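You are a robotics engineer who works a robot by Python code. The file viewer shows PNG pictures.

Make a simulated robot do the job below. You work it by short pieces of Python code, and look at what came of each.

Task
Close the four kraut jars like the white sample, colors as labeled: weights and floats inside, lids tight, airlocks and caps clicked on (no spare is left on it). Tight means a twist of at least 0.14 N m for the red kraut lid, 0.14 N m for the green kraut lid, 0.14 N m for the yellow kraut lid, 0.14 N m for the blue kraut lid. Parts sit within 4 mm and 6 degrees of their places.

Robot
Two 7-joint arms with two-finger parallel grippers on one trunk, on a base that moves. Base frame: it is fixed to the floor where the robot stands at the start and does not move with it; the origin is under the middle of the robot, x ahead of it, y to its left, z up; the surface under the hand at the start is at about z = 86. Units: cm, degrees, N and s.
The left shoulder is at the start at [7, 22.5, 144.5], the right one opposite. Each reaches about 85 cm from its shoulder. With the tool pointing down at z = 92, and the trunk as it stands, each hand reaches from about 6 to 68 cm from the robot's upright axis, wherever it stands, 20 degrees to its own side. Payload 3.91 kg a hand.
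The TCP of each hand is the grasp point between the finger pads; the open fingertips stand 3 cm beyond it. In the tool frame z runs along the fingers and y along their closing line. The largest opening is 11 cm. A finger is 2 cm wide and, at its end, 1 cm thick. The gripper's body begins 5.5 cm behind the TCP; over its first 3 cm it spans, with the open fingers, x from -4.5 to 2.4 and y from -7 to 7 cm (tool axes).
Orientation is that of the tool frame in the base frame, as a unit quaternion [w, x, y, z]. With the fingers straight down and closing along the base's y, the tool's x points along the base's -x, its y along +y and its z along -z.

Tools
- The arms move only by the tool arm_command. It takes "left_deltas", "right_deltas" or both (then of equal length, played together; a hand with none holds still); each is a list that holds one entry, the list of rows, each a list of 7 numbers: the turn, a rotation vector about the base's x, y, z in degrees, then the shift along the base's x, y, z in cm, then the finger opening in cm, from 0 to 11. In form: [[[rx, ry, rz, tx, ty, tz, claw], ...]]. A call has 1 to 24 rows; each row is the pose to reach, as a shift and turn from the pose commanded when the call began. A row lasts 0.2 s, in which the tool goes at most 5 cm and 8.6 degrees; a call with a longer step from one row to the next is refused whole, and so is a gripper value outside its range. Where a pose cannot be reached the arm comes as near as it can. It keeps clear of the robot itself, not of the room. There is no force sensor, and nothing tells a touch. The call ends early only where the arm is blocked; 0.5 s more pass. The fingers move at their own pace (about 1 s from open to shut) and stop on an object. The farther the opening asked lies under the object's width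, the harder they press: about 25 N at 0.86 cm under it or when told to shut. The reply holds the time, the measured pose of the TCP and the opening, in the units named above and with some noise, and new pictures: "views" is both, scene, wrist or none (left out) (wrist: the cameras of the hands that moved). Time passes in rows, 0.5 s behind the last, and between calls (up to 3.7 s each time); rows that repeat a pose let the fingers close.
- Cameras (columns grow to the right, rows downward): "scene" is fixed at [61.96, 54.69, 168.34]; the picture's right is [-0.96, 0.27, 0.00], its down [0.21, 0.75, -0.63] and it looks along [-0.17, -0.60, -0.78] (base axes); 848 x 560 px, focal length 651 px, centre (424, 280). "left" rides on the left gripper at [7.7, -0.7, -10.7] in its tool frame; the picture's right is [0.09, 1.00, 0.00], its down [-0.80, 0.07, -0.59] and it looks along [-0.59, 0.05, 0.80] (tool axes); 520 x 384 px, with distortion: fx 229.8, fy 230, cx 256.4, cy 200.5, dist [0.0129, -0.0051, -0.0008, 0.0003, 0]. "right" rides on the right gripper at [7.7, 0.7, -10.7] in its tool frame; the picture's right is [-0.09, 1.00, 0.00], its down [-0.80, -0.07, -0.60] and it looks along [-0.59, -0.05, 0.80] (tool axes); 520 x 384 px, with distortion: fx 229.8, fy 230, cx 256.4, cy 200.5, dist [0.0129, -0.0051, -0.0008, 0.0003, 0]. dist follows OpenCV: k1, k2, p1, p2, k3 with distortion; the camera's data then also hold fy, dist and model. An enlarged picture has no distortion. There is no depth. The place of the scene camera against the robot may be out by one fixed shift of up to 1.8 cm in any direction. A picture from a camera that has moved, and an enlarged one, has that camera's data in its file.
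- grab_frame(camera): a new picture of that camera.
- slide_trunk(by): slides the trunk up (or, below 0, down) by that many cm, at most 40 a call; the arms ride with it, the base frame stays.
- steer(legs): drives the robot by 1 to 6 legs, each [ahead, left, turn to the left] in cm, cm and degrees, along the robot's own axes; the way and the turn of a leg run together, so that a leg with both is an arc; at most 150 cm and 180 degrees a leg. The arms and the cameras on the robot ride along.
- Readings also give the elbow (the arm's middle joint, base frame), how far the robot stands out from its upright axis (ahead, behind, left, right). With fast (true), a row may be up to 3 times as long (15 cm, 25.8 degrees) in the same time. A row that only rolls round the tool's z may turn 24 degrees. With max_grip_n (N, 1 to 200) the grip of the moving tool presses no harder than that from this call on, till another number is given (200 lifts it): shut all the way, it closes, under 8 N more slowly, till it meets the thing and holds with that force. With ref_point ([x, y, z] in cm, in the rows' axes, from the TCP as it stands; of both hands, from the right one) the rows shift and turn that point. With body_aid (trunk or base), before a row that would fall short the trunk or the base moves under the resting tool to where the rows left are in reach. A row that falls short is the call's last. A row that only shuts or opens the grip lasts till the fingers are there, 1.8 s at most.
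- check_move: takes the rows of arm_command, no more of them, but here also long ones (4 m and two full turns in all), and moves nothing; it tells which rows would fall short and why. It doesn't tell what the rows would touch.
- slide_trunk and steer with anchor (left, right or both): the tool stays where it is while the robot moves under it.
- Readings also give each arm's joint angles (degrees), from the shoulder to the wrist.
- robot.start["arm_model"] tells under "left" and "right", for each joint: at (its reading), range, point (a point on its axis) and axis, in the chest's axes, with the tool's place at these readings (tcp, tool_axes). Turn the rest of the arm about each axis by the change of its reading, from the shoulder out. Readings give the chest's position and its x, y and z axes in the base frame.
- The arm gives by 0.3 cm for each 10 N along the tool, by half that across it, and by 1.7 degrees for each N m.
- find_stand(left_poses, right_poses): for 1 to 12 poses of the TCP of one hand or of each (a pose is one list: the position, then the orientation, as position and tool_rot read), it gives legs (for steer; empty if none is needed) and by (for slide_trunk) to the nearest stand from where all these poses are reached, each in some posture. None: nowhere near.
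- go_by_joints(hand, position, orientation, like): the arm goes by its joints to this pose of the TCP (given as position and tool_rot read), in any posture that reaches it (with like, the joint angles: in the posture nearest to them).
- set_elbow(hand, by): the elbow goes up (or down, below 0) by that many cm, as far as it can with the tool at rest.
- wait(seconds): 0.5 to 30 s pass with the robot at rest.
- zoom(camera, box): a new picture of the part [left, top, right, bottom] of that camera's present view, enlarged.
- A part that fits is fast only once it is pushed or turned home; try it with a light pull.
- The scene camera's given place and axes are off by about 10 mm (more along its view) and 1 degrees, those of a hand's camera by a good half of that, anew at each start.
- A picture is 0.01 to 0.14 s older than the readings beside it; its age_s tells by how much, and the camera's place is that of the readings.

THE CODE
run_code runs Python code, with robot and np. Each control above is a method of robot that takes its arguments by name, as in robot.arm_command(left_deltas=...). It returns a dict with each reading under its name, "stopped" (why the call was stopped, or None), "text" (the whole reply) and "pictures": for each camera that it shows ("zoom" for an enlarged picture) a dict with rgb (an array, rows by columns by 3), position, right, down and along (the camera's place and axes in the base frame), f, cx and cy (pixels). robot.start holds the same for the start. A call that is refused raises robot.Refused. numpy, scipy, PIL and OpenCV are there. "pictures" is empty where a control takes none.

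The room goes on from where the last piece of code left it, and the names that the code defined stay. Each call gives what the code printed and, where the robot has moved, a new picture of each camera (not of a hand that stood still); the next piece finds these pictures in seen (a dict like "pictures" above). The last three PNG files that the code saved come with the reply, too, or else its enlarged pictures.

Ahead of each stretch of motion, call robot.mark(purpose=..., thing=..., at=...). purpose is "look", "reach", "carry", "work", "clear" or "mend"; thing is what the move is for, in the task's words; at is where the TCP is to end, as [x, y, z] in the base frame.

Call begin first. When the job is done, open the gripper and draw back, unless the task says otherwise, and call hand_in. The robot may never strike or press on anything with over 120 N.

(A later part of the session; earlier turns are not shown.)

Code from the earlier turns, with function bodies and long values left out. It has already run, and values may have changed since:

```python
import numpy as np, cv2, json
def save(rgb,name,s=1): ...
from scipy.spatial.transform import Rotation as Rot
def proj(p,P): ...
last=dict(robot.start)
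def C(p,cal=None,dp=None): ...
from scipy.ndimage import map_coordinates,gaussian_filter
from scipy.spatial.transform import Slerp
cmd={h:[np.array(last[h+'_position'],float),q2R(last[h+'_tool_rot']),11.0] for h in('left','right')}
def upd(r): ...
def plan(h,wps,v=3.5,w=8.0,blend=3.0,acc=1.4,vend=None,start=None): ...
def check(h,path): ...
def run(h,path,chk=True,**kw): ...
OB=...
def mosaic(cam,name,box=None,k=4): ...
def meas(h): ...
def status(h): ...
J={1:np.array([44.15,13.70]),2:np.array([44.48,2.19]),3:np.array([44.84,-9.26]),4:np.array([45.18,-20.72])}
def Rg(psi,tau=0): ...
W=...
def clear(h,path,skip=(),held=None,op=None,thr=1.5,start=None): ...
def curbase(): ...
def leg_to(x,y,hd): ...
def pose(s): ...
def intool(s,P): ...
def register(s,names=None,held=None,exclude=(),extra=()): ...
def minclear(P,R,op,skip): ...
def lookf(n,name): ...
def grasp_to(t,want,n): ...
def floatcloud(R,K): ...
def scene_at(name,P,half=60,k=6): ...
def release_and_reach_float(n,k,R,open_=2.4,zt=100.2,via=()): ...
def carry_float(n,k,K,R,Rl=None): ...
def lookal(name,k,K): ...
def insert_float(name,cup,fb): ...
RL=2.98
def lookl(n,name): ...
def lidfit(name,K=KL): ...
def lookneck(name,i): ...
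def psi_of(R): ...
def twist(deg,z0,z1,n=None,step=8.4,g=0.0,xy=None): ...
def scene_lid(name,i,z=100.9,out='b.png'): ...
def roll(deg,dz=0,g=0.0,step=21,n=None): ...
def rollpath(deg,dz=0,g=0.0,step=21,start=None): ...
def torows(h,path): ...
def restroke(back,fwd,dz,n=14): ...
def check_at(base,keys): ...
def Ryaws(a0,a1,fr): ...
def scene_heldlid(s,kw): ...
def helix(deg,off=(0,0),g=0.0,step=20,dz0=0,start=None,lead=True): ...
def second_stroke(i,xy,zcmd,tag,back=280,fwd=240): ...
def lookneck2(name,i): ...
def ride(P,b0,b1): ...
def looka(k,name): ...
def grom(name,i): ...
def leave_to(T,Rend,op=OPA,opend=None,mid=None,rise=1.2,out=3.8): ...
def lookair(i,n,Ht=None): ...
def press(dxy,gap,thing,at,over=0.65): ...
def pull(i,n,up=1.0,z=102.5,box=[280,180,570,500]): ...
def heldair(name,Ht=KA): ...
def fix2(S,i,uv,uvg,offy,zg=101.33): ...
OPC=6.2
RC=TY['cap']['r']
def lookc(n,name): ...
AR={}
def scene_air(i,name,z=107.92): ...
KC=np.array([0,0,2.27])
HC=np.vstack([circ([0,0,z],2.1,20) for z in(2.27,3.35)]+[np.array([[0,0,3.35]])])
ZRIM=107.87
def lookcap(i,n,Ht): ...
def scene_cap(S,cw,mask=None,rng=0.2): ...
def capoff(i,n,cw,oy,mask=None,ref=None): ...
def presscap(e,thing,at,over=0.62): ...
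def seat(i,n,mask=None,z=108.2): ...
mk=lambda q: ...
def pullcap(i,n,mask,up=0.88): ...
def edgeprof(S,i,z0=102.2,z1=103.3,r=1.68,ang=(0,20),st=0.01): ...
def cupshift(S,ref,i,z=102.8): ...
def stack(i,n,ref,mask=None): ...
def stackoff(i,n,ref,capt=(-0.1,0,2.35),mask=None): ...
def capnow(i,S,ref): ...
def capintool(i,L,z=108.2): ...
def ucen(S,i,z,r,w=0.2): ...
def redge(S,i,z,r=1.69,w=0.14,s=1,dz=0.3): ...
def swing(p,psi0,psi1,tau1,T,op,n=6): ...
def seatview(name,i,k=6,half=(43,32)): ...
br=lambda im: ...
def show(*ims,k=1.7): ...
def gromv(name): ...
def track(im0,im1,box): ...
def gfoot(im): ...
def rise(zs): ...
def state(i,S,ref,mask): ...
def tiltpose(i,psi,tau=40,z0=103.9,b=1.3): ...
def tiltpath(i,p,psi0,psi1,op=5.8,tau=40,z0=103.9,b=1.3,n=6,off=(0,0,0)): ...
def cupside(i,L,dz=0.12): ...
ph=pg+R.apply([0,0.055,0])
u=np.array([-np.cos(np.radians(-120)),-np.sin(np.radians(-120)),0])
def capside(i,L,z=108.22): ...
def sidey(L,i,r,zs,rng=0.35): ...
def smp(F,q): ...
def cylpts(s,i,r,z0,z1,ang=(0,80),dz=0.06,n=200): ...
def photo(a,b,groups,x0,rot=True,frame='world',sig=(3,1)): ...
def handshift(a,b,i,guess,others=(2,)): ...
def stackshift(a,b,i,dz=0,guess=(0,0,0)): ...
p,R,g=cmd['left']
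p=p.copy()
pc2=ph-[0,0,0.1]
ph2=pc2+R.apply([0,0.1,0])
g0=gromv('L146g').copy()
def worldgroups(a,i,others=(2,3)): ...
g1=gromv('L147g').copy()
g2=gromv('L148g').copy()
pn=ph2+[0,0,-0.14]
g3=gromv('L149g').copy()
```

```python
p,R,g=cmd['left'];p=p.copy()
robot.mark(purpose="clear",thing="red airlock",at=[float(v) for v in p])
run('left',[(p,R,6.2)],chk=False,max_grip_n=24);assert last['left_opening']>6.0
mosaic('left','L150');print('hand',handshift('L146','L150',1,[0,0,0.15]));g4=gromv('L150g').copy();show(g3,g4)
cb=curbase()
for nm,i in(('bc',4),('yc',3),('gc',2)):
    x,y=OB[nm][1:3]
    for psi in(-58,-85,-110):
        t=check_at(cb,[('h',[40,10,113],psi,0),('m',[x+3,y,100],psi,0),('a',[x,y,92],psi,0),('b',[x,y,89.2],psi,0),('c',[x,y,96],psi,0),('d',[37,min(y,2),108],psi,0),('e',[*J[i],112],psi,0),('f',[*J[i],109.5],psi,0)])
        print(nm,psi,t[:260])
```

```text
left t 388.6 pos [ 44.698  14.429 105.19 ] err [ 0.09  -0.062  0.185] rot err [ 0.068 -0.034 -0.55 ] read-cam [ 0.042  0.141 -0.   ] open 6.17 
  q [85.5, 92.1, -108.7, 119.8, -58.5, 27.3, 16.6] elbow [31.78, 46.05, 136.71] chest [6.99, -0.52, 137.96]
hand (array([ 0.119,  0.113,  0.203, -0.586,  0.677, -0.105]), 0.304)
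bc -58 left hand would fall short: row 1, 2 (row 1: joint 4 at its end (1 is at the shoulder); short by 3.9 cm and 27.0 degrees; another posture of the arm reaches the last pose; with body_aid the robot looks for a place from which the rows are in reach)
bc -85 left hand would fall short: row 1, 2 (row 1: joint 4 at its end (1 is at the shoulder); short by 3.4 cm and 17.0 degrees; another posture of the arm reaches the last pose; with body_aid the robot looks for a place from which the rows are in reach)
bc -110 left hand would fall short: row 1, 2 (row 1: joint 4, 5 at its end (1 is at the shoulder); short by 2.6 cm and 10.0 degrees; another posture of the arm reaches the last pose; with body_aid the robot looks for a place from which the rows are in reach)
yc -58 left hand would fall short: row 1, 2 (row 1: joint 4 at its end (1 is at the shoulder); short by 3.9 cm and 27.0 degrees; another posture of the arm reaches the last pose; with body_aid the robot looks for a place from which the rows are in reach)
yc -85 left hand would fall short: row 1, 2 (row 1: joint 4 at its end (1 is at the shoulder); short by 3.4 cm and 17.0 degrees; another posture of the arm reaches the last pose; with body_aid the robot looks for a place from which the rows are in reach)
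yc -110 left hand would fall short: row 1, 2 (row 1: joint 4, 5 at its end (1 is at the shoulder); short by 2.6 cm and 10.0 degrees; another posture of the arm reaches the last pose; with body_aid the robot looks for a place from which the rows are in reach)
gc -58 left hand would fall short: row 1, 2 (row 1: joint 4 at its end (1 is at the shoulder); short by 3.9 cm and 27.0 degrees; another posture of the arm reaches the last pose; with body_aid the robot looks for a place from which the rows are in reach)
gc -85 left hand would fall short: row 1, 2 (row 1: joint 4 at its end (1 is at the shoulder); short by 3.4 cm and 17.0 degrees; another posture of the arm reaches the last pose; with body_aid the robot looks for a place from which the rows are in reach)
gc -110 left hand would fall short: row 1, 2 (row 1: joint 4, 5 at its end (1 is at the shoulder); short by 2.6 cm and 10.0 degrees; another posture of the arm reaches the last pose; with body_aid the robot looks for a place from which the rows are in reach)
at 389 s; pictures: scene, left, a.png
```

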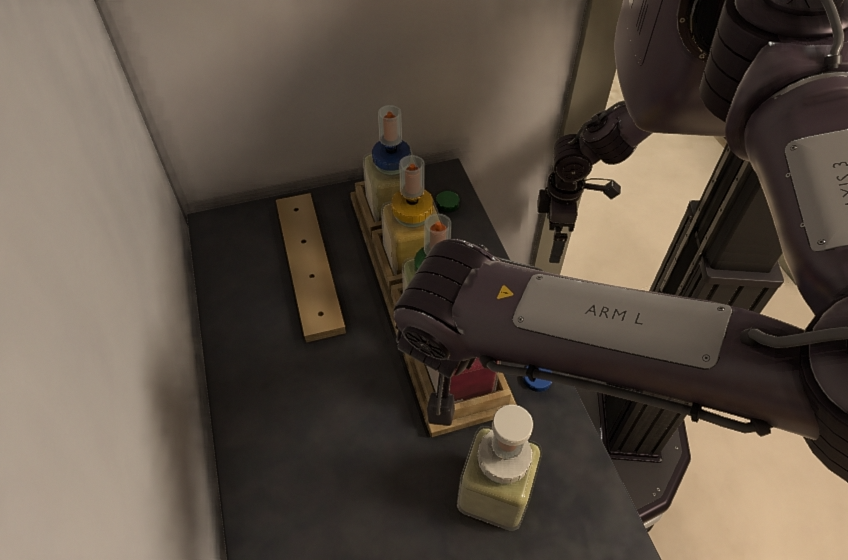

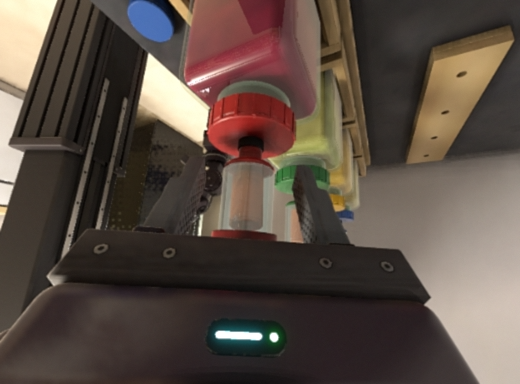

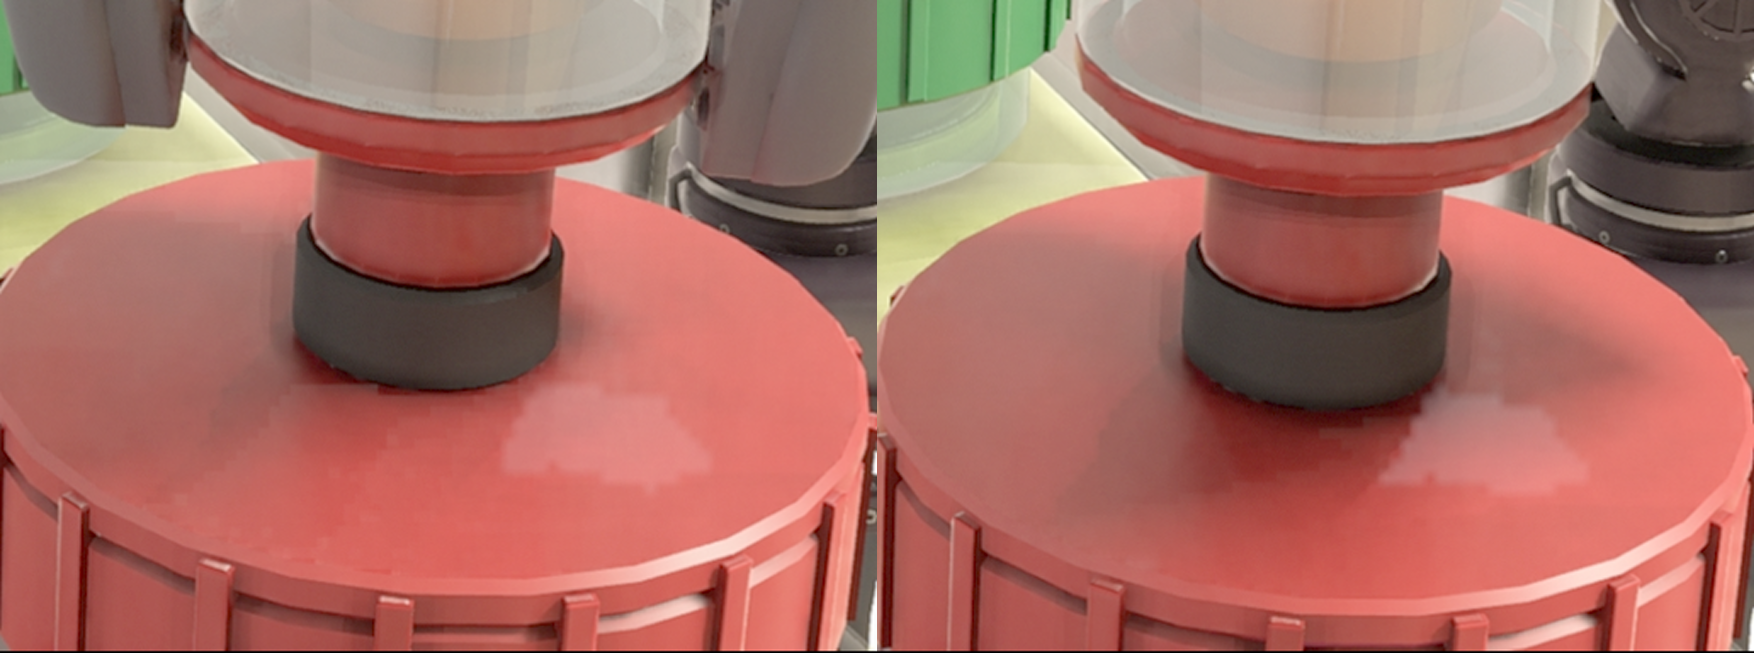

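```python
p,R,g=cmd['left'];p=p.copy();cb=curbase();Cb=(-1,0,-15.5,cb[3])
up=plan('left',[(p+[0,0,3]+0.8*u,R,6.2),(p+[0,0,7.8]+0.8*u,Rg(-112,34),6.2)])
print(check('left',up));clear('left',up,thr=2.5)
pe,Re,_=up[-1]
pr=ride(pe,cb,Cb);Rr=Rot.from_euler('z',Cb[2]-cb[2],degrees=True)*Re;print(pr,leg_to(-1,0,-15.5))
drv=[(pe+(pr-pe)*f,Slerp([0,1],Rot.concatenate([Re,Rr]))(f),6.2) for f in np.linspace(0.1,1,10)]
clear('left',drv,thr=5,start=up[-1])
for nm in('bc','yc','gc'):
    x,y=OB[nm][1:3]
    for psi in(-10,-25,-40,-58):
        print(nm,psi,end=' ');row=(np.array([x,y,89.2]),Rg(psi),6.2);clear('left',[row],start=row,skip=(nm,'table'),thr=3)
```

```text
every row is in reach
clearance 4 rows {'cap1': (0.92, 'tip', 2), 'air1': (1.31, 'tip', 2), 'neck1': (1.91, 'tip', 0)}
[ 35.946  18.888 112.806] [-7.653793373616798, -1.5115917865186486, 4.300000000000001]
clearance 10 rows {'cap1': (1.41, 'tip', 5), 'air1': (1.76, 'tip', 5)}
bc -10 clearance 1 rows {'jar1': (2.3, 'box', 0)}
bc -25 clearance 1 rows {'jar1': (2.17, 'box', 0), 'rack': (2.37, 'fing', 0)}
bc -40 clearance 1 rows {'rack': (1.54, 'fing', 0), 'jar1': (2.18, 'rail', 0)}
bc -58 clearance 1 rows {'rack': (0.89, 'fing', 0), 'jar1': (1.35, 'rail', 0), 'neck1': (2.86, 'rail', 0)}
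yc -10 clearance 1 rows {'jar2': (2.01, 'box', 0)}
yc -25 clearance 1 rows {'jar2': (1.88, 'box', 0), 'rack': (2.1, 'fing', 0), 'neck2': (2.76, 'box', 0)}
yc -40 clearance 1 rows {'rack': (1.26, 'fing', 0), 'jar2': (1.54, 'rail', 0)}
yc -58 clearance 1 rows {'rack': (0.62, 'fing', 0), 'jar2': (1.06, 'rail', 0), 'neck2': (2.06, 'rail', 0)}
gc -10 clearance 1 rows {'jar4': (1.12, 'box', 0), 'neck4': (2.0, 'box', 0), 'rack': (2.23, 'fing', 0), 'air4': (2.42, 'wrist', 0)}
gc -25 clearance 1 rows {'jar4': (0.99, 'box', 0), 'rack': (1.18, 'fing', 0), 'neck4': (1.82, 'box', 0), 'air4': (2.5, 'wrist', 0)}
gc -40 clearance 1 rows {'rack': (0.35, 'fing', 0), 'jar4': (0.65, 'rail', 0), 'neck4': (1.94, 'rail', 0), 'air4': (2.49, 'wrist', 0)}
gc -58 clearance 1 rows {'rack': (-0.3, 'fing', 0), 'jar4': (0.17, 'rail', 0), 'neck4': (1.0, 'rail', 0), 'air4': (2.49, 'wrist', 0)}
at 389 s; pictures: scene
```

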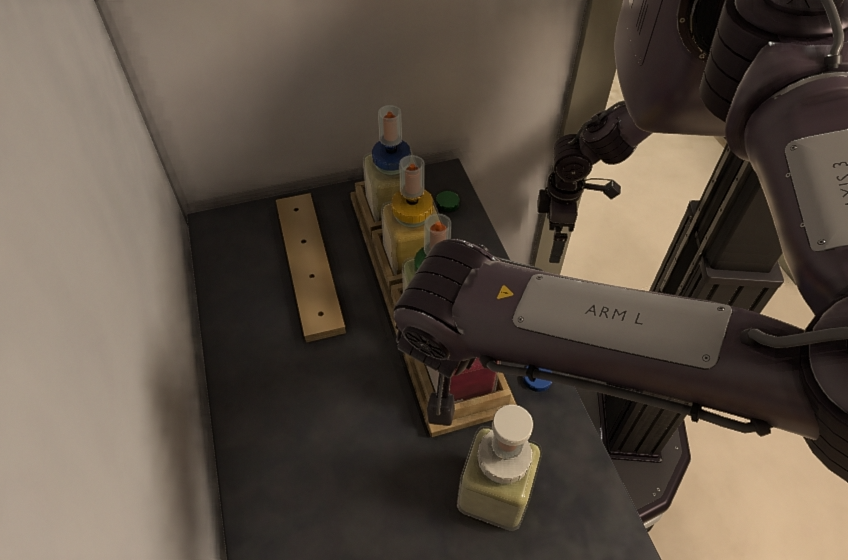

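```python
up=plan('left',[(p+[0,0,3]+0.8*u,R,6.2),(p+[0,0,8.8]+0.8*u,Rg(-110,34),6.2)])
clear('left',up,thr=2.5)
robot.mark(purpose="clear",thing="red airlock",at=[float(v) for v in up[-1][0]])
run('left',up)
cb=curbase();pr=ride(cmd['left'][0],cb,Cb)
robot.mark(purpose="reach",thing="blue cap",at=[float(v) for v in pr])
r=robot.steer(legs=[leg_to(-1,0,-15.5)]);upd(r);print(r['stopped']);nb=curbase();print(nb)
cmd['left'][0]=ride(cmd['left'][0],cb,nb);cmd['left'][1]=Rot.from_euler('z',nb[2]-cb[2],degrees=True)*cmd['left'][1]
if 'right' in cmd: cmd['right'][0]=ride(cmd['right'][0],cb,nb);cmd['right'][1]=Rot.from_euler('z',nb[2]-cb[2],degrees=True)*cmd['right'][1]
status('left')
ims=[]
for i in(2,3,4):
    ims.append(scene_air(i,'R%d'%i))
save(np.hstack(ims),'b.png')
```

```text
clearance 5 rows {'cap1': (0.89, 'tip', 2), 'air1': (1.3, 'tip', 2), 'neck1': (1.78, 'tip', 0)}
left t 390.1 pos [ 45.046  15.202 113.823] err [0.039 0.017 0.017] rot err [ 0.272  0.007 -0.479] read-cam [0.024 0.008 0.167] open 6.17 
  q [93.1, 101.6, -95.2, 131.5, -71.0, 27.1, 33.6] elbow [27.46, 47.24, 137.24] chest [6.97, -0.52, 137.96]
None
(-0.89, 0.51, -15.4, -6.910000000000025)
left t 391.7 pos [ 35.984  18.969 113.848] err [-0.039 -0.494  0.042] rot err [ 0.213  0.083 -0.503] read-cam [0.066 0.081 0.072] open 6.17 
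  q [93.1, 101.6, -95.1, 131.5, -71.0, 27.3, 33.5] elbow [16.19, 49.93, 137.42] chest [-0.7, 0.35, 137.89]
2 rim [ 44.483   2.211 107.865] 3.43
3 rim [ 44.823  -9.315 107.867] 3.39
4 rim [ 45.137 -20.831 107.87 ] 2.41
at 392 s; pictures: scene, right, left, b.png
```

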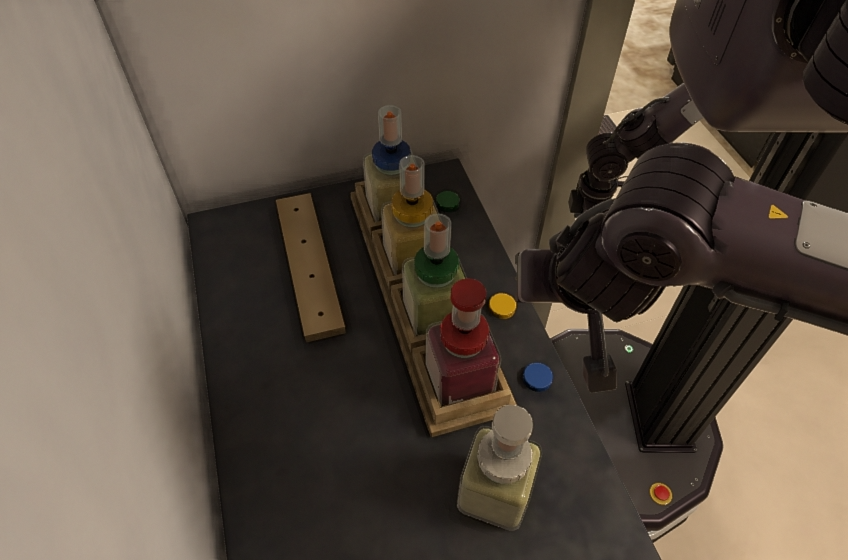

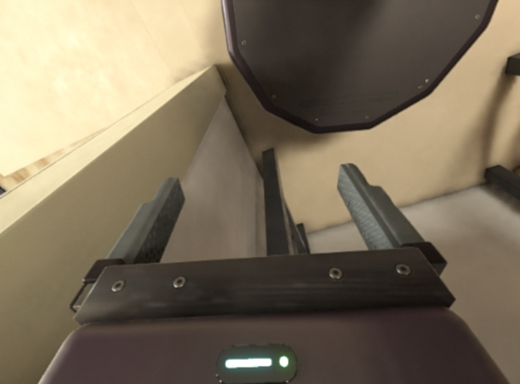

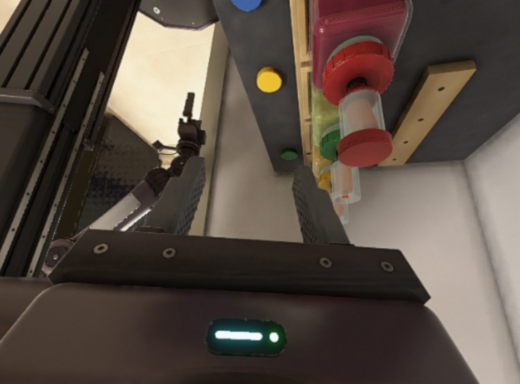

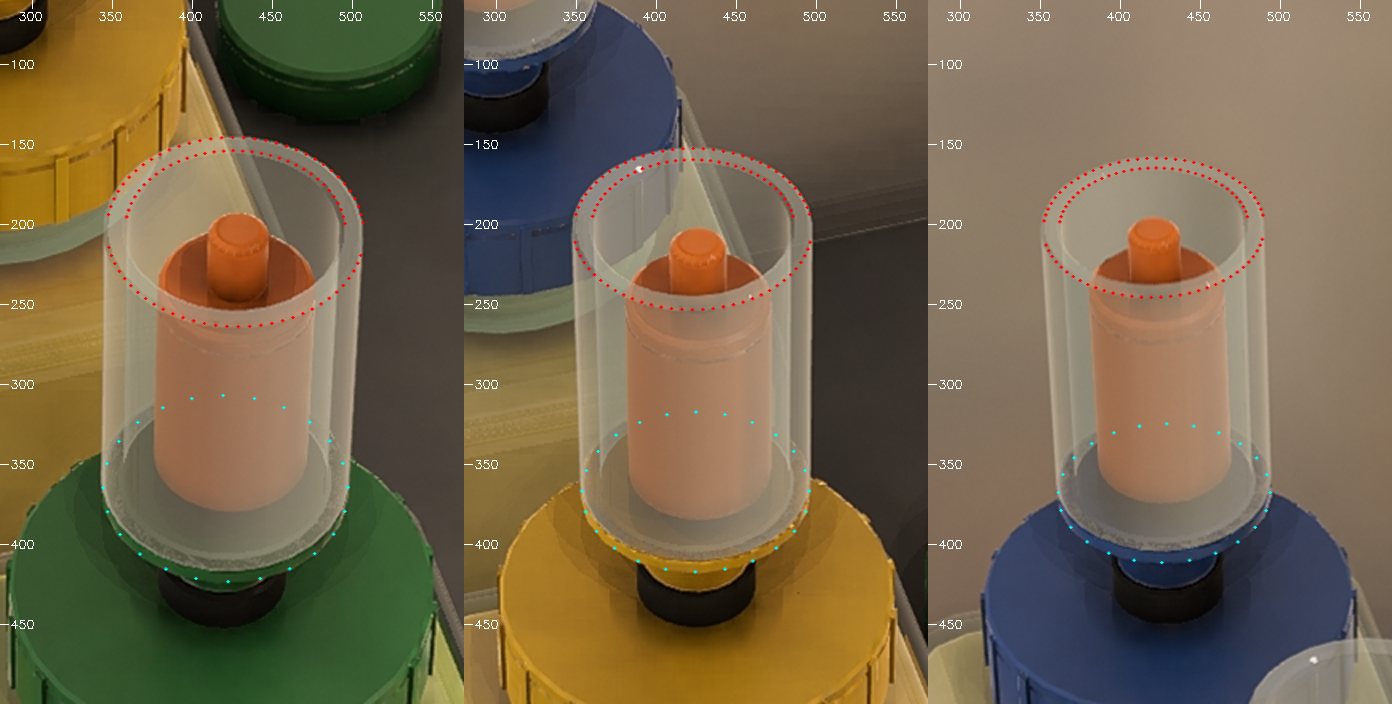

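```python
for i in(1,2,3,4): scene_at('REF%d'%i,[*J[i],107.5])
state(1,'S151','S72',None)
ps=np.mean([meas('left')[0] for _ in range(1)],axis=0)
cmd['left'][0]=cmd['left'][0]+[-0.07,-0.47,0];status('left')
x,y=OB['bc'][1:3];p,R,g=cmd['left']
Tb=np.array([x-0.1,y-0.05,91.45])
for psi in(-30,-40):
    path=plan('left',[(np.array([33.5,16.0,104.0]),Rg(-70,20),6.2),(Tb+[0,0,4.0],Rg(psi-3,1),6.2),(Tb,Rg(psi),6.2)])
    print(psi,check('left',path));clear('left',path,thr=3,skip=('bc',))
print(HC.shape,KC,OPC)
```

```text
---  S151 foot-grommet [-2.05 -0.11] grommet [ 0.22 -0.28] cap [ 44.205  13.735 108.233] cmd [ 36.023  19.462 113.806]
left t 391.7 pos [ 35.984  18.969 113.848] err [ 0.031 -0.024  0.042] rot err [ 0.213  0.083 -0.503] read-cam [0.066 0.081 0.072] open 6.17 
  q [93.1, 101.6, -95.1, 131.5, -71.0, 27.3, 33.5] elbow [16.19, 49.93, 137.42] chest [-0.7, 0.35, 137.89]
-30 every row is in reach
clearance 13 rows {'rack': (2.17, 'fing', 12), 'jar1': (2.31, 'box', 12), 'table': (2.45, 'tip', 12)}
-40 every row is in reach
clearance 12 rows {'rack': (1.64, 'fing', 11), 'jar1': (2.2, 'rail', 10), 'table': (2.45, 'tip', 11)}
(41, 3) [0.   0.   2.27] 6.2
at 392 s; pictures: scene, 3046_zoom.png, 3047_zoom.png, 3048_zoom.png
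```

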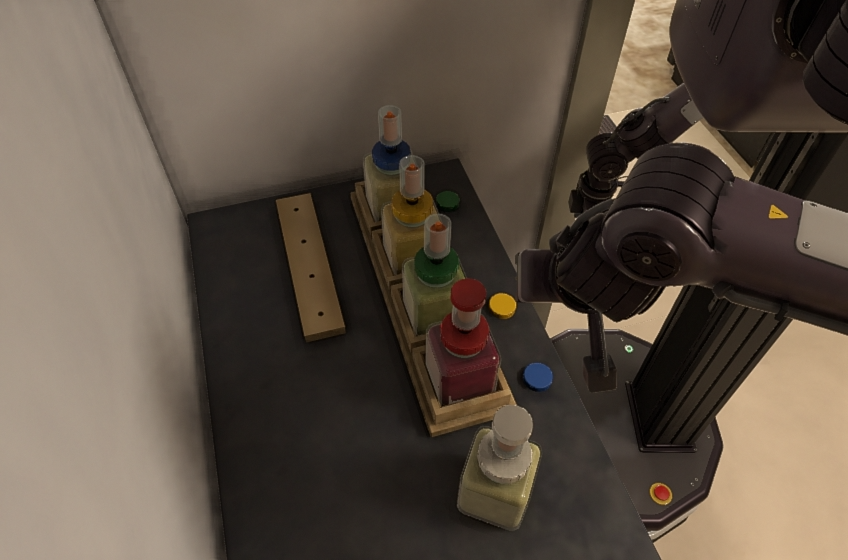

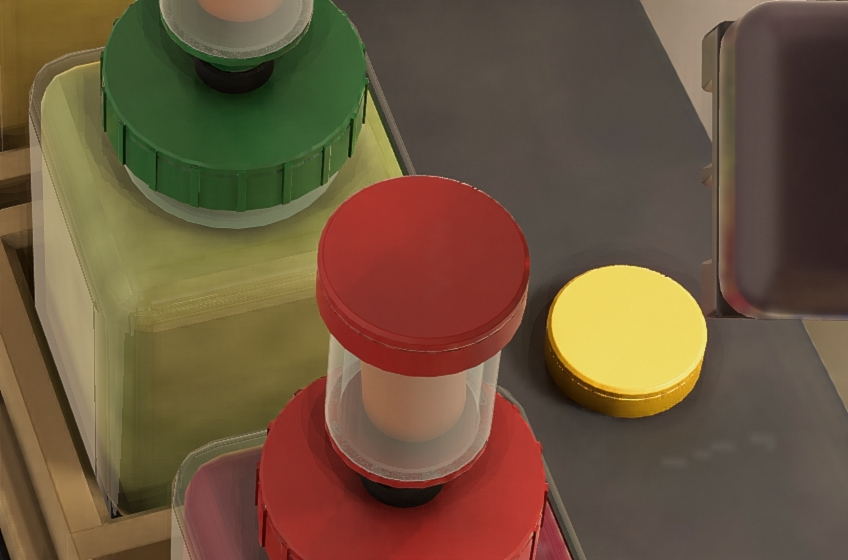

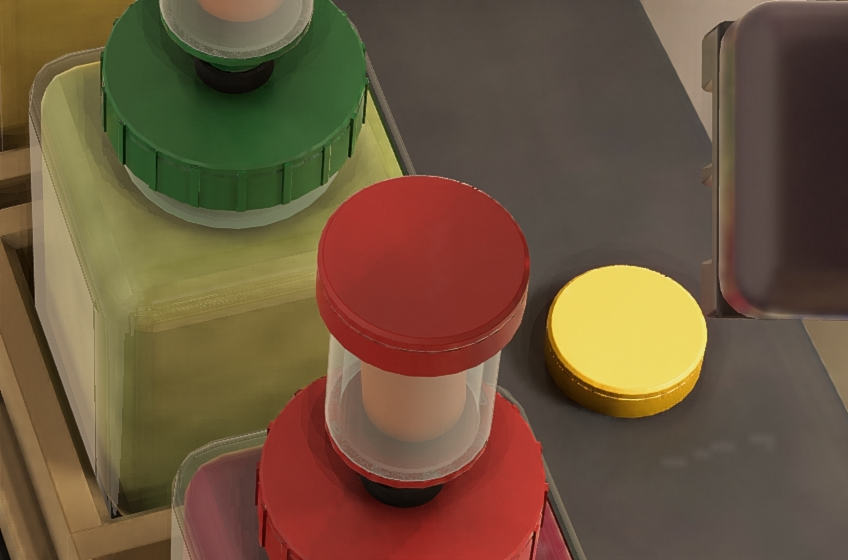

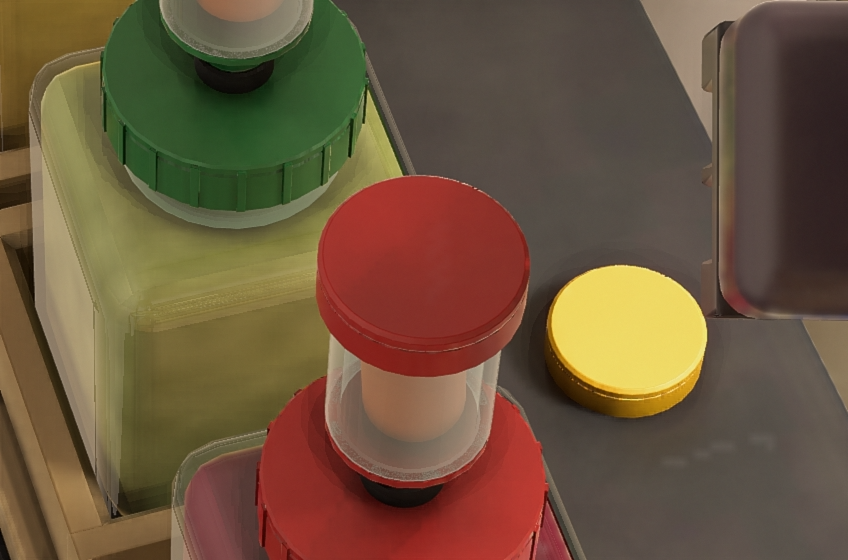

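```python
psi=-35
path=plan('left',[(np.array([33.5,16.0,104.0]),Rg(-70,20),6.2),(Tb+[0,0,4.0],Rg(psi-3,1),6.2),(Tb,Rg(psi),6.2)])
robot.mark(purpose="reach",thing="blue cap",at=[float(x),float(y),89.2])
run('left',path)
t=lookc('bc','L152')
```

```text
left t 394.8 pos [32.801 15.305 91.575] err [-0.113 -0.121  0.125] rot err [-0.203  0.245 -0.511] read-cam [0.119 0.115 0.015] open 6.17 
  q [71.1, 62.1, -115.7, 121.3, -55.9, -28.2, 122.6] elbow [32.93, 40.76, 132.22] chest [-0.76, 0.27, 138.2]
register L152 dp [-0.022  0.04  -0.009 -0.001  0.117  0.153] prior [-0.028  0.039 -0.009  0.059  0.057  0.007] tcp [32.8   15.422 91.729] {'bc': 0.5}
bc [33.02 15.48] n 41 med 0.47
cap top in tool [-0.156  0.2    4.788]
at 395 s; pictures: scene, left, a.png
```

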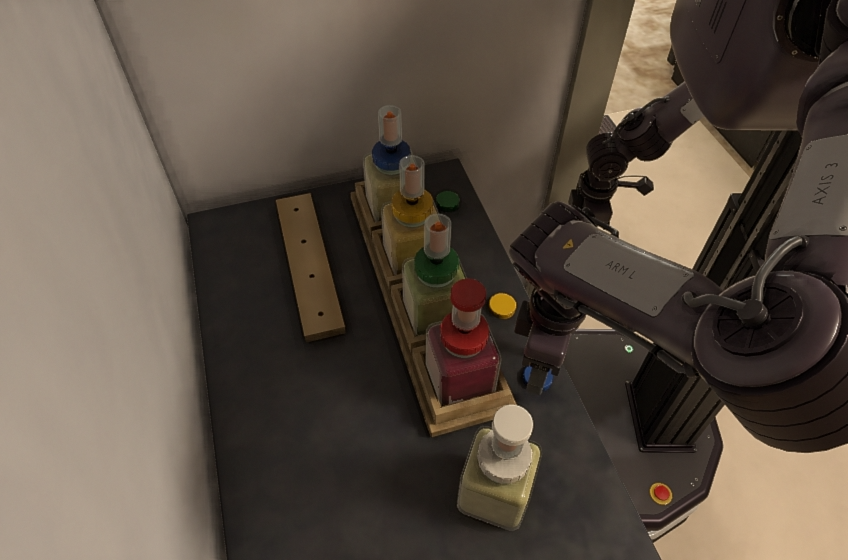

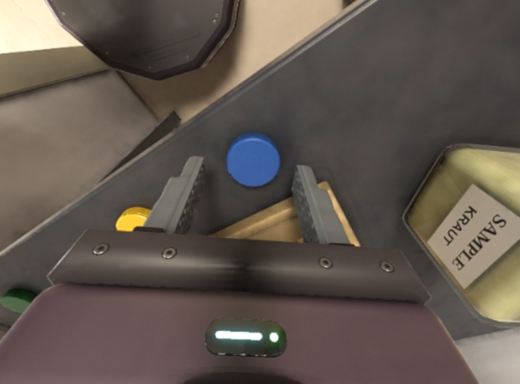

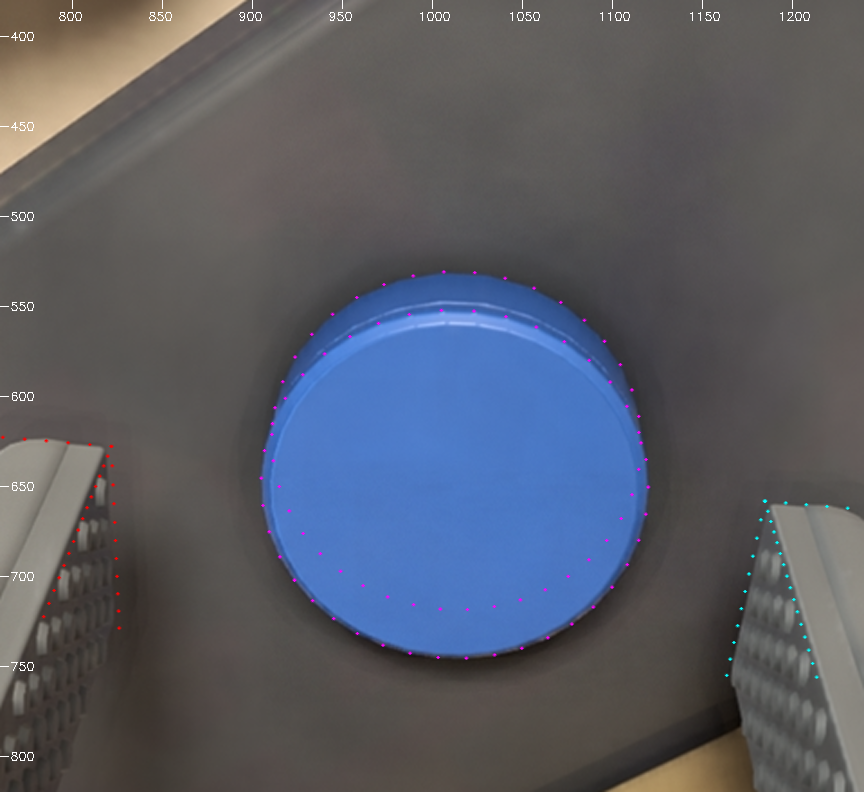

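```python
grasp_to(t,KC,24)
t2=lookc('bc','L153')
W.pop('bc',None)
p,R,g=cmd['left']
H4=np.r_[J[4][0]-0.1,J[4][1]-0.05,111.7]
for psi in(-50,-58):
    path=plan('left',[(p+[0,0,5],R,0),(np.array([33.8,8,105]),Rg(-35),0),(np.array([36.5,-8,113.2]),Rg(-45),0),(H4+[-2.0,1.5,1.5],Rg(psi),0),(H4,Rg(psi),0)],v=4.2)
    print(psi,check('left',path));clear('left',path,held=HC,op=4.0,thr=2.5,skip=('table',))
```

```text
left t 397.2 pos [33.187 15.467 89.031] err [ 0.031 -0.034  0.098] rot err [-0.187  0.535 -0.351] read-cam [-0.017  0.023  0.029] open 4.01 
  q [67.9, 60.1, -116.1, 116.8, -51.9, -28.4, 119.5] elbow [33.09, 40.5, 130.92] chest [-0.76, 0.27, 138.2]
register L153 dp [-0.055  0.023 -0.017 -0.184  0.053  0.136] prior [-0.056  0.02  -0.017 -0.009  0.012  0.015] tcp [33.004 15.519 89.167] {'bc': 0.3}
bc [33.02 15.47] n 40 med 0.31
cap top in tool [-0.053 -0.006  2.227]
-50 every row is in reach
clearance 15 rows {'air4': (0.35, 'held', 14), 'jar1': (2.13, 'box', 0), 'rack': (2.3, 'fing', 0)}
-58 every row is in reach
clearance 15 rows {'air4': (0.35, 'held', 14), 'jar1': (2.13, 'box', 0), 'rack': (2.3, 'fing', 0)}
at 397 s; pictures: scene, left, a.png
```

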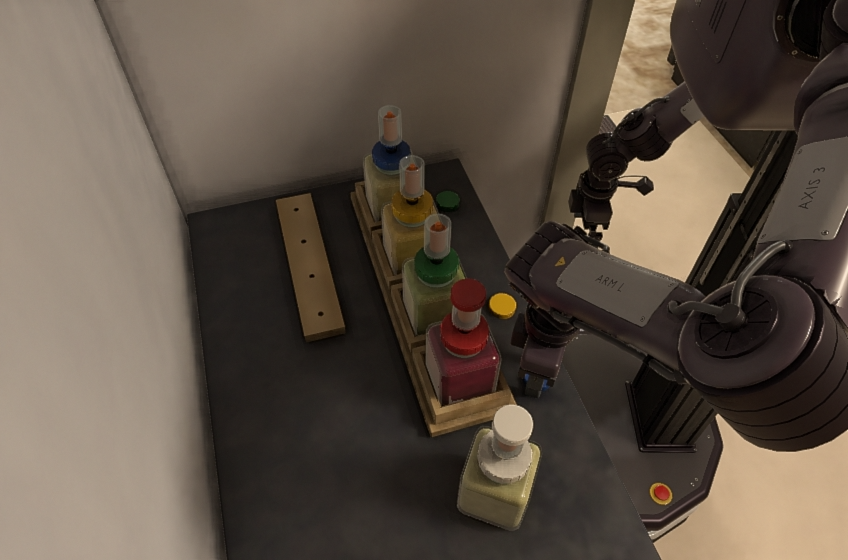

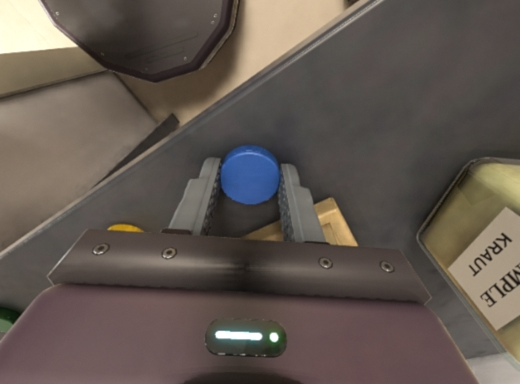

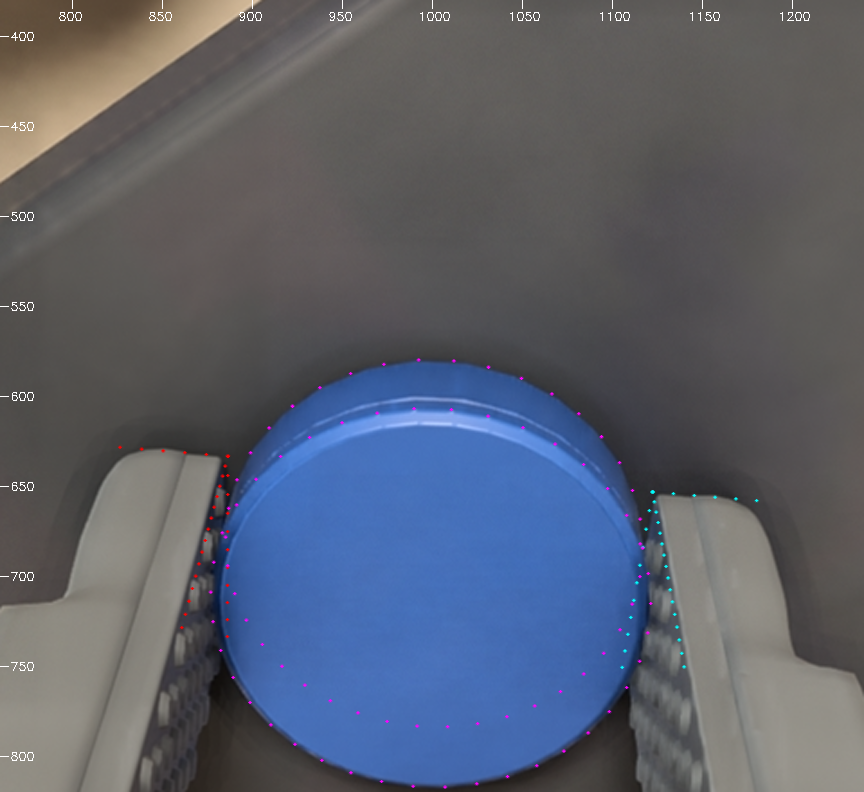

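```python
psi=-58;H4[2]=111.85
path=plan('left',[(p+[0,0,5],R,0),(np.array([33.8,8,105]),Rg(-35),0),(np.array([36.5,-8,113.2]),Rg(-45),0),(H4+[-2.0,1.5,1.5],Rg(psi),0),(H4,Rg(psi),0)],v=4.2)
robot.mark(purpose="carry",thing="blue cap",at=[float(v) for v in H4])
run('left',path)
cw,G,oy=lookcap(4,154,t2)
```

```text
left t 401.2 pos [ 45.049 -20.99  112.079] err [ 0.002 -0.109  0.229] rot err [-0.349  0.613 -0.501] read-cam [0.041 0.06  0.061] open 4.01 
  q [107.9, -8.3, -115.7, 69.2, -69.0, 26.9, 125.6] elbow [37.3, 6.64, 145.92] chest [-0.86, 0.22, 137.7]
register L154 dp [-0.03  -0.102 -0.078  0.068  0.019  0.034] prior [-0.021 -0.068 -0.082  0.02   0.03   0.03 ] tcp [ 45.117 -20.971 112.114] {'gc': 0.4}
cap top [ 45.135 -21.062 109.887] 5.77 tool [-0.085 -0.008  2.227]  cup [ 45.115 -20.791 107.87 ] 4.55 off along tool y -0.1262185523115132
at 401 s; pictures: scene, left, a.png, b.png
```

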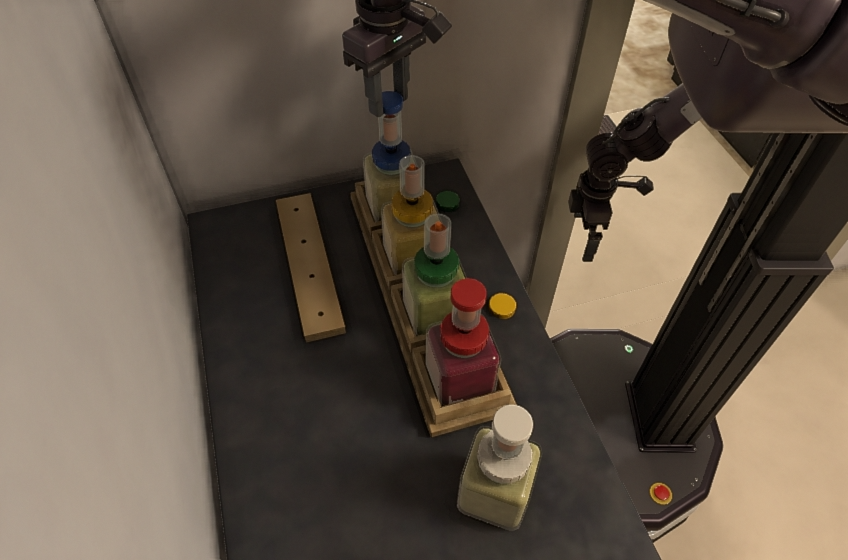

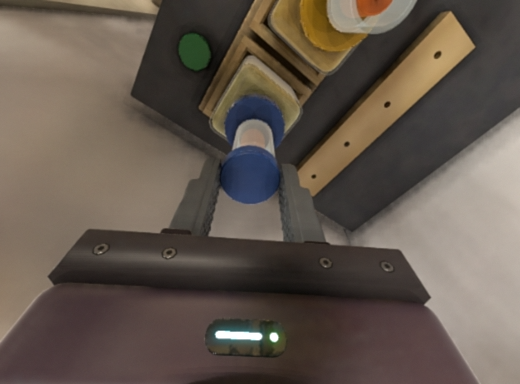

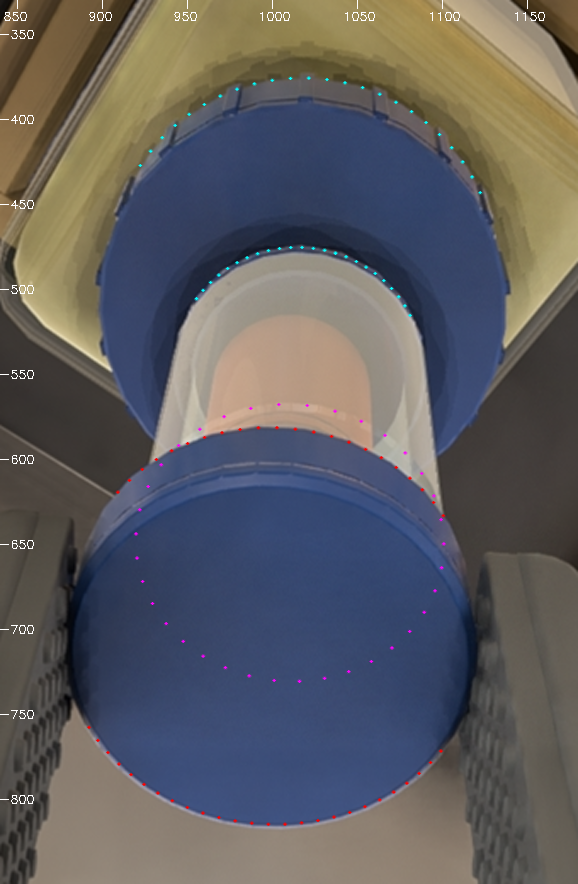

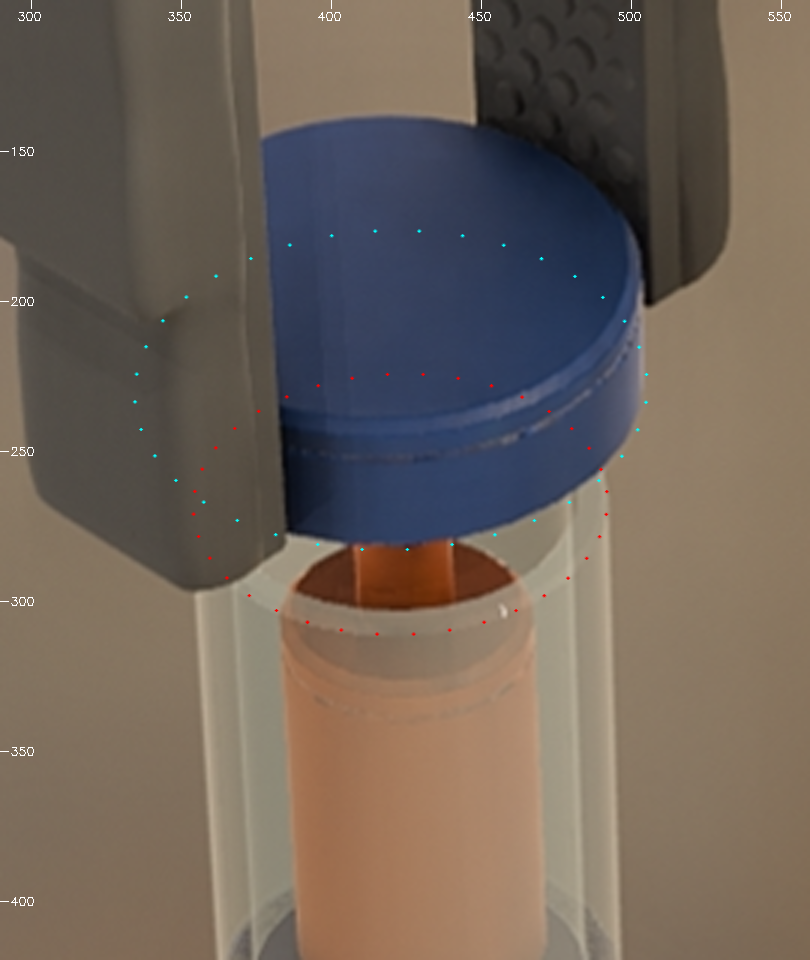

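```python
mk4=lambda q:(q[:,0]>392)&~((q[:,0]>445)&(q[:,1]<150))
e=capoff(4,154,cw,oy,mk4,ref=AR[4])
ty_cup=sidey('L154',4,1.68,np.linspace(104.2,106.8,12));print('cap tool y',intool('L154',cw)[1])
def scene_side(S,i,r,zs,sides=(-1,1),rng=0.3):
    c=C(S);w=np.r_[J[i],0];v=c['position'][:2]-w[:2];dd=np.linalg.norm(v);a0=np.arctan2(v[1],v[0]);lim=np.arccos(r/dd);nn=np.r_[v[1],-v[0],0]/dd
    F=gaussian_filter(c['rgb'].astype(float),(0.8,0.8,0));out=[]
    for s in sides:
        P=np.c_[np.full(len(zs),w[0]+r*np.cos(a0+s*lim)),np.full(len(zs),w[1]+r*np.sin(a0+s*lim)),zs];ds=np.arange(-rng,rng,0.004)
        pr=np.array([smp(F,proj(c,P+d*nn)) for d in ds]);g=np.linalg.norm(np.gradient(pr,axis=0),axis=2).mean(1);out.append(round(float(ds[np.argmax(g)]),3))
    return out,nn
print('cup sides',scene_side('S154',4,1.68,np.linspace(105,107,12),rng=0.12),'cap side',scene_side('S154',4,RC,np.linspace(109.0,109.5,8),(1,),rng=0.15))
print('red: cup',scene_side('REF1',1,1.68,np.linspace(104,106,12),rng=0.12),'cap',scene_side('REF1',1,RC,np.linspace(107.3,107.9,8),rng=0.15))
```

```text
cap top - rim centre [ 0.001 -0.241  2.092] 4.22
L154 edges [ 0.025 -0.025] tool y 0.172
cap tool y -0.007573007317092632
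cup sides ([0.028, -0.012], array([ 0.978, -0.21 ,  0.   ])) cap side ([0.102], array([ 0.978, -0.21 ,  0.   ]))
red: cup ([0.068, 0.036], array([ 0.923, -0.384,  0.   ])) cap ([0.026, 0.062], array([ 0.923, -0.384,  0.   ]))
at 401 s; pictures: b.png
```

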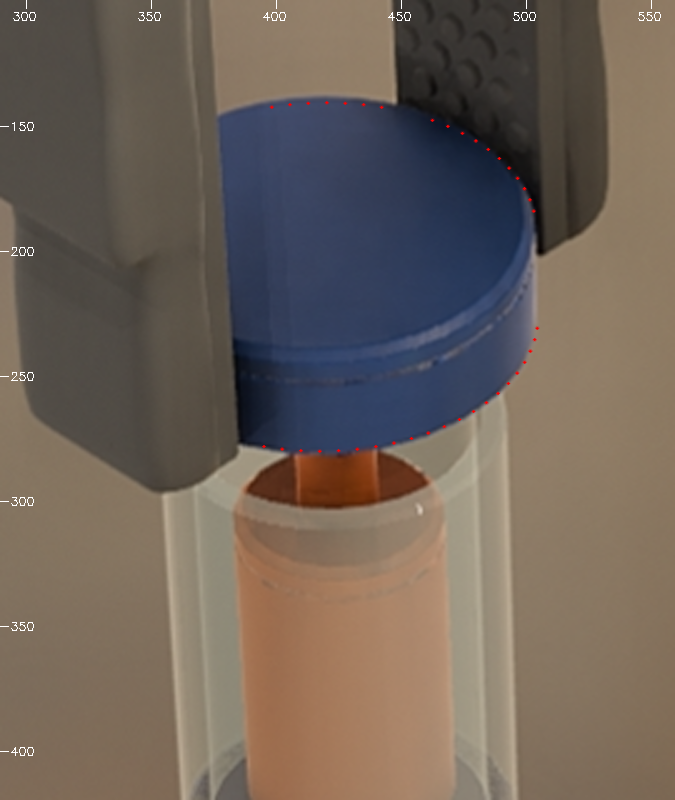

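```python
def levelled(L,k=1.0):
    """commanded rotation that takes out the hand's measured lean"""
    Rm=pose(L)[1];z=Rm.apply([0,0,1]);v=np.cross(z,[0,0,-1]);print('lean',np.degrees(v));return Rot.from_rotvec(v*k)
def lower(i,L,e,ztop=108.6,k=1.0):
    p,R,g=cmd['left'];Q=levelled(L,k);c=R.apply([0,0,2.9]);dz=ztop-(ZRIM+e[2])
    tgt=p+c-Q.apply(c)+[-e[0],-e[1],dz];R2=Q*R
    return [(p+(tgt-p)*[1,1,0.3],R2,0),(p+(tgt-p)*[1,1,0.75],R2,0),(tgt,R2,0)]
robot.mark(purpose="carry",thing="blue cap",at=[float(J[4][0]),float(J[4][1]),110.4])
run('left',lower(4,'L154',np.array([0.005,-0.245,2.09])))
cw,G,oy=lookcap(4,155,t2)
mk4=lambda q:(q[:,0]>392)&~((q[:,0]>445)&(q[:,1]<195))
e=capoff(4,155,cw,oy,mk4,ref=AR[4]);levelled('L155')
sidey('L155',4,1.68,np.linspace(103.6,105.2,12))
print('cup sides',scene_side('S155',4,1.68,np.linspace(104,105.5,12),rng=0.12),'cap side',scene_side('S155',4,RC,np.linspace(107.7,108.2,8),(1,),rng=0.15))
state(4,'S155','REF4',mk4)
```

```text
lean [ 0.376 -0.513  0.   ]
left t 402.4 pos [ 45.082 -20.714 110.538] err [ 0.065 -0.058  0.048] rot err [-0.072  0.39  -0.558] read-cam [ 0.008 -0.026  0.132] open 4.01 
  q [106.7, -8.5, -116.4, 69.5, -68.6, 25.2, 126.0] elbow [37.34, 6.5, 145.04] chest [-0.84, 0.19, 137.69]
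register L155 dp [ 0.04   0.035 -0.007  0.009  0.005  0.093] prior [ 0.028  0.029 -0.002  0.009 -0.013  0.066] tcp [ 45.08  -20.709 110.63 ] {'gc': 0.4}
cap top [ 45.132 -20.772 108.403] 4.56 tool [-0.09   0.002  2.227]  cup [ 45.128 -20.835 107.87 ] 4.51 off along tool y 0.03648396371482443
cap top - rim centre [-0.024  0.108  0.69 ] 3.74
lean [-0.341  0.091  0.   ]
L155 edges [ 0.005 -0.04 ] tool y -0.052
cup sides ([0.016, -0.024], array([ 0.978, -0.21 ,  0.   ])) cap side ([0.006], array([ 0.978, -0.21 ,  0.   ]))
---  S155 foot-grommet [-0.11  0.19] grommet [ 0.44 -0.  ] cap [ 45.086 -20.831 108.47 ] cmd [ 45.017 -20.655 110.49 ]
at 403 s; pictures: scene, left, a.png, b.png
```

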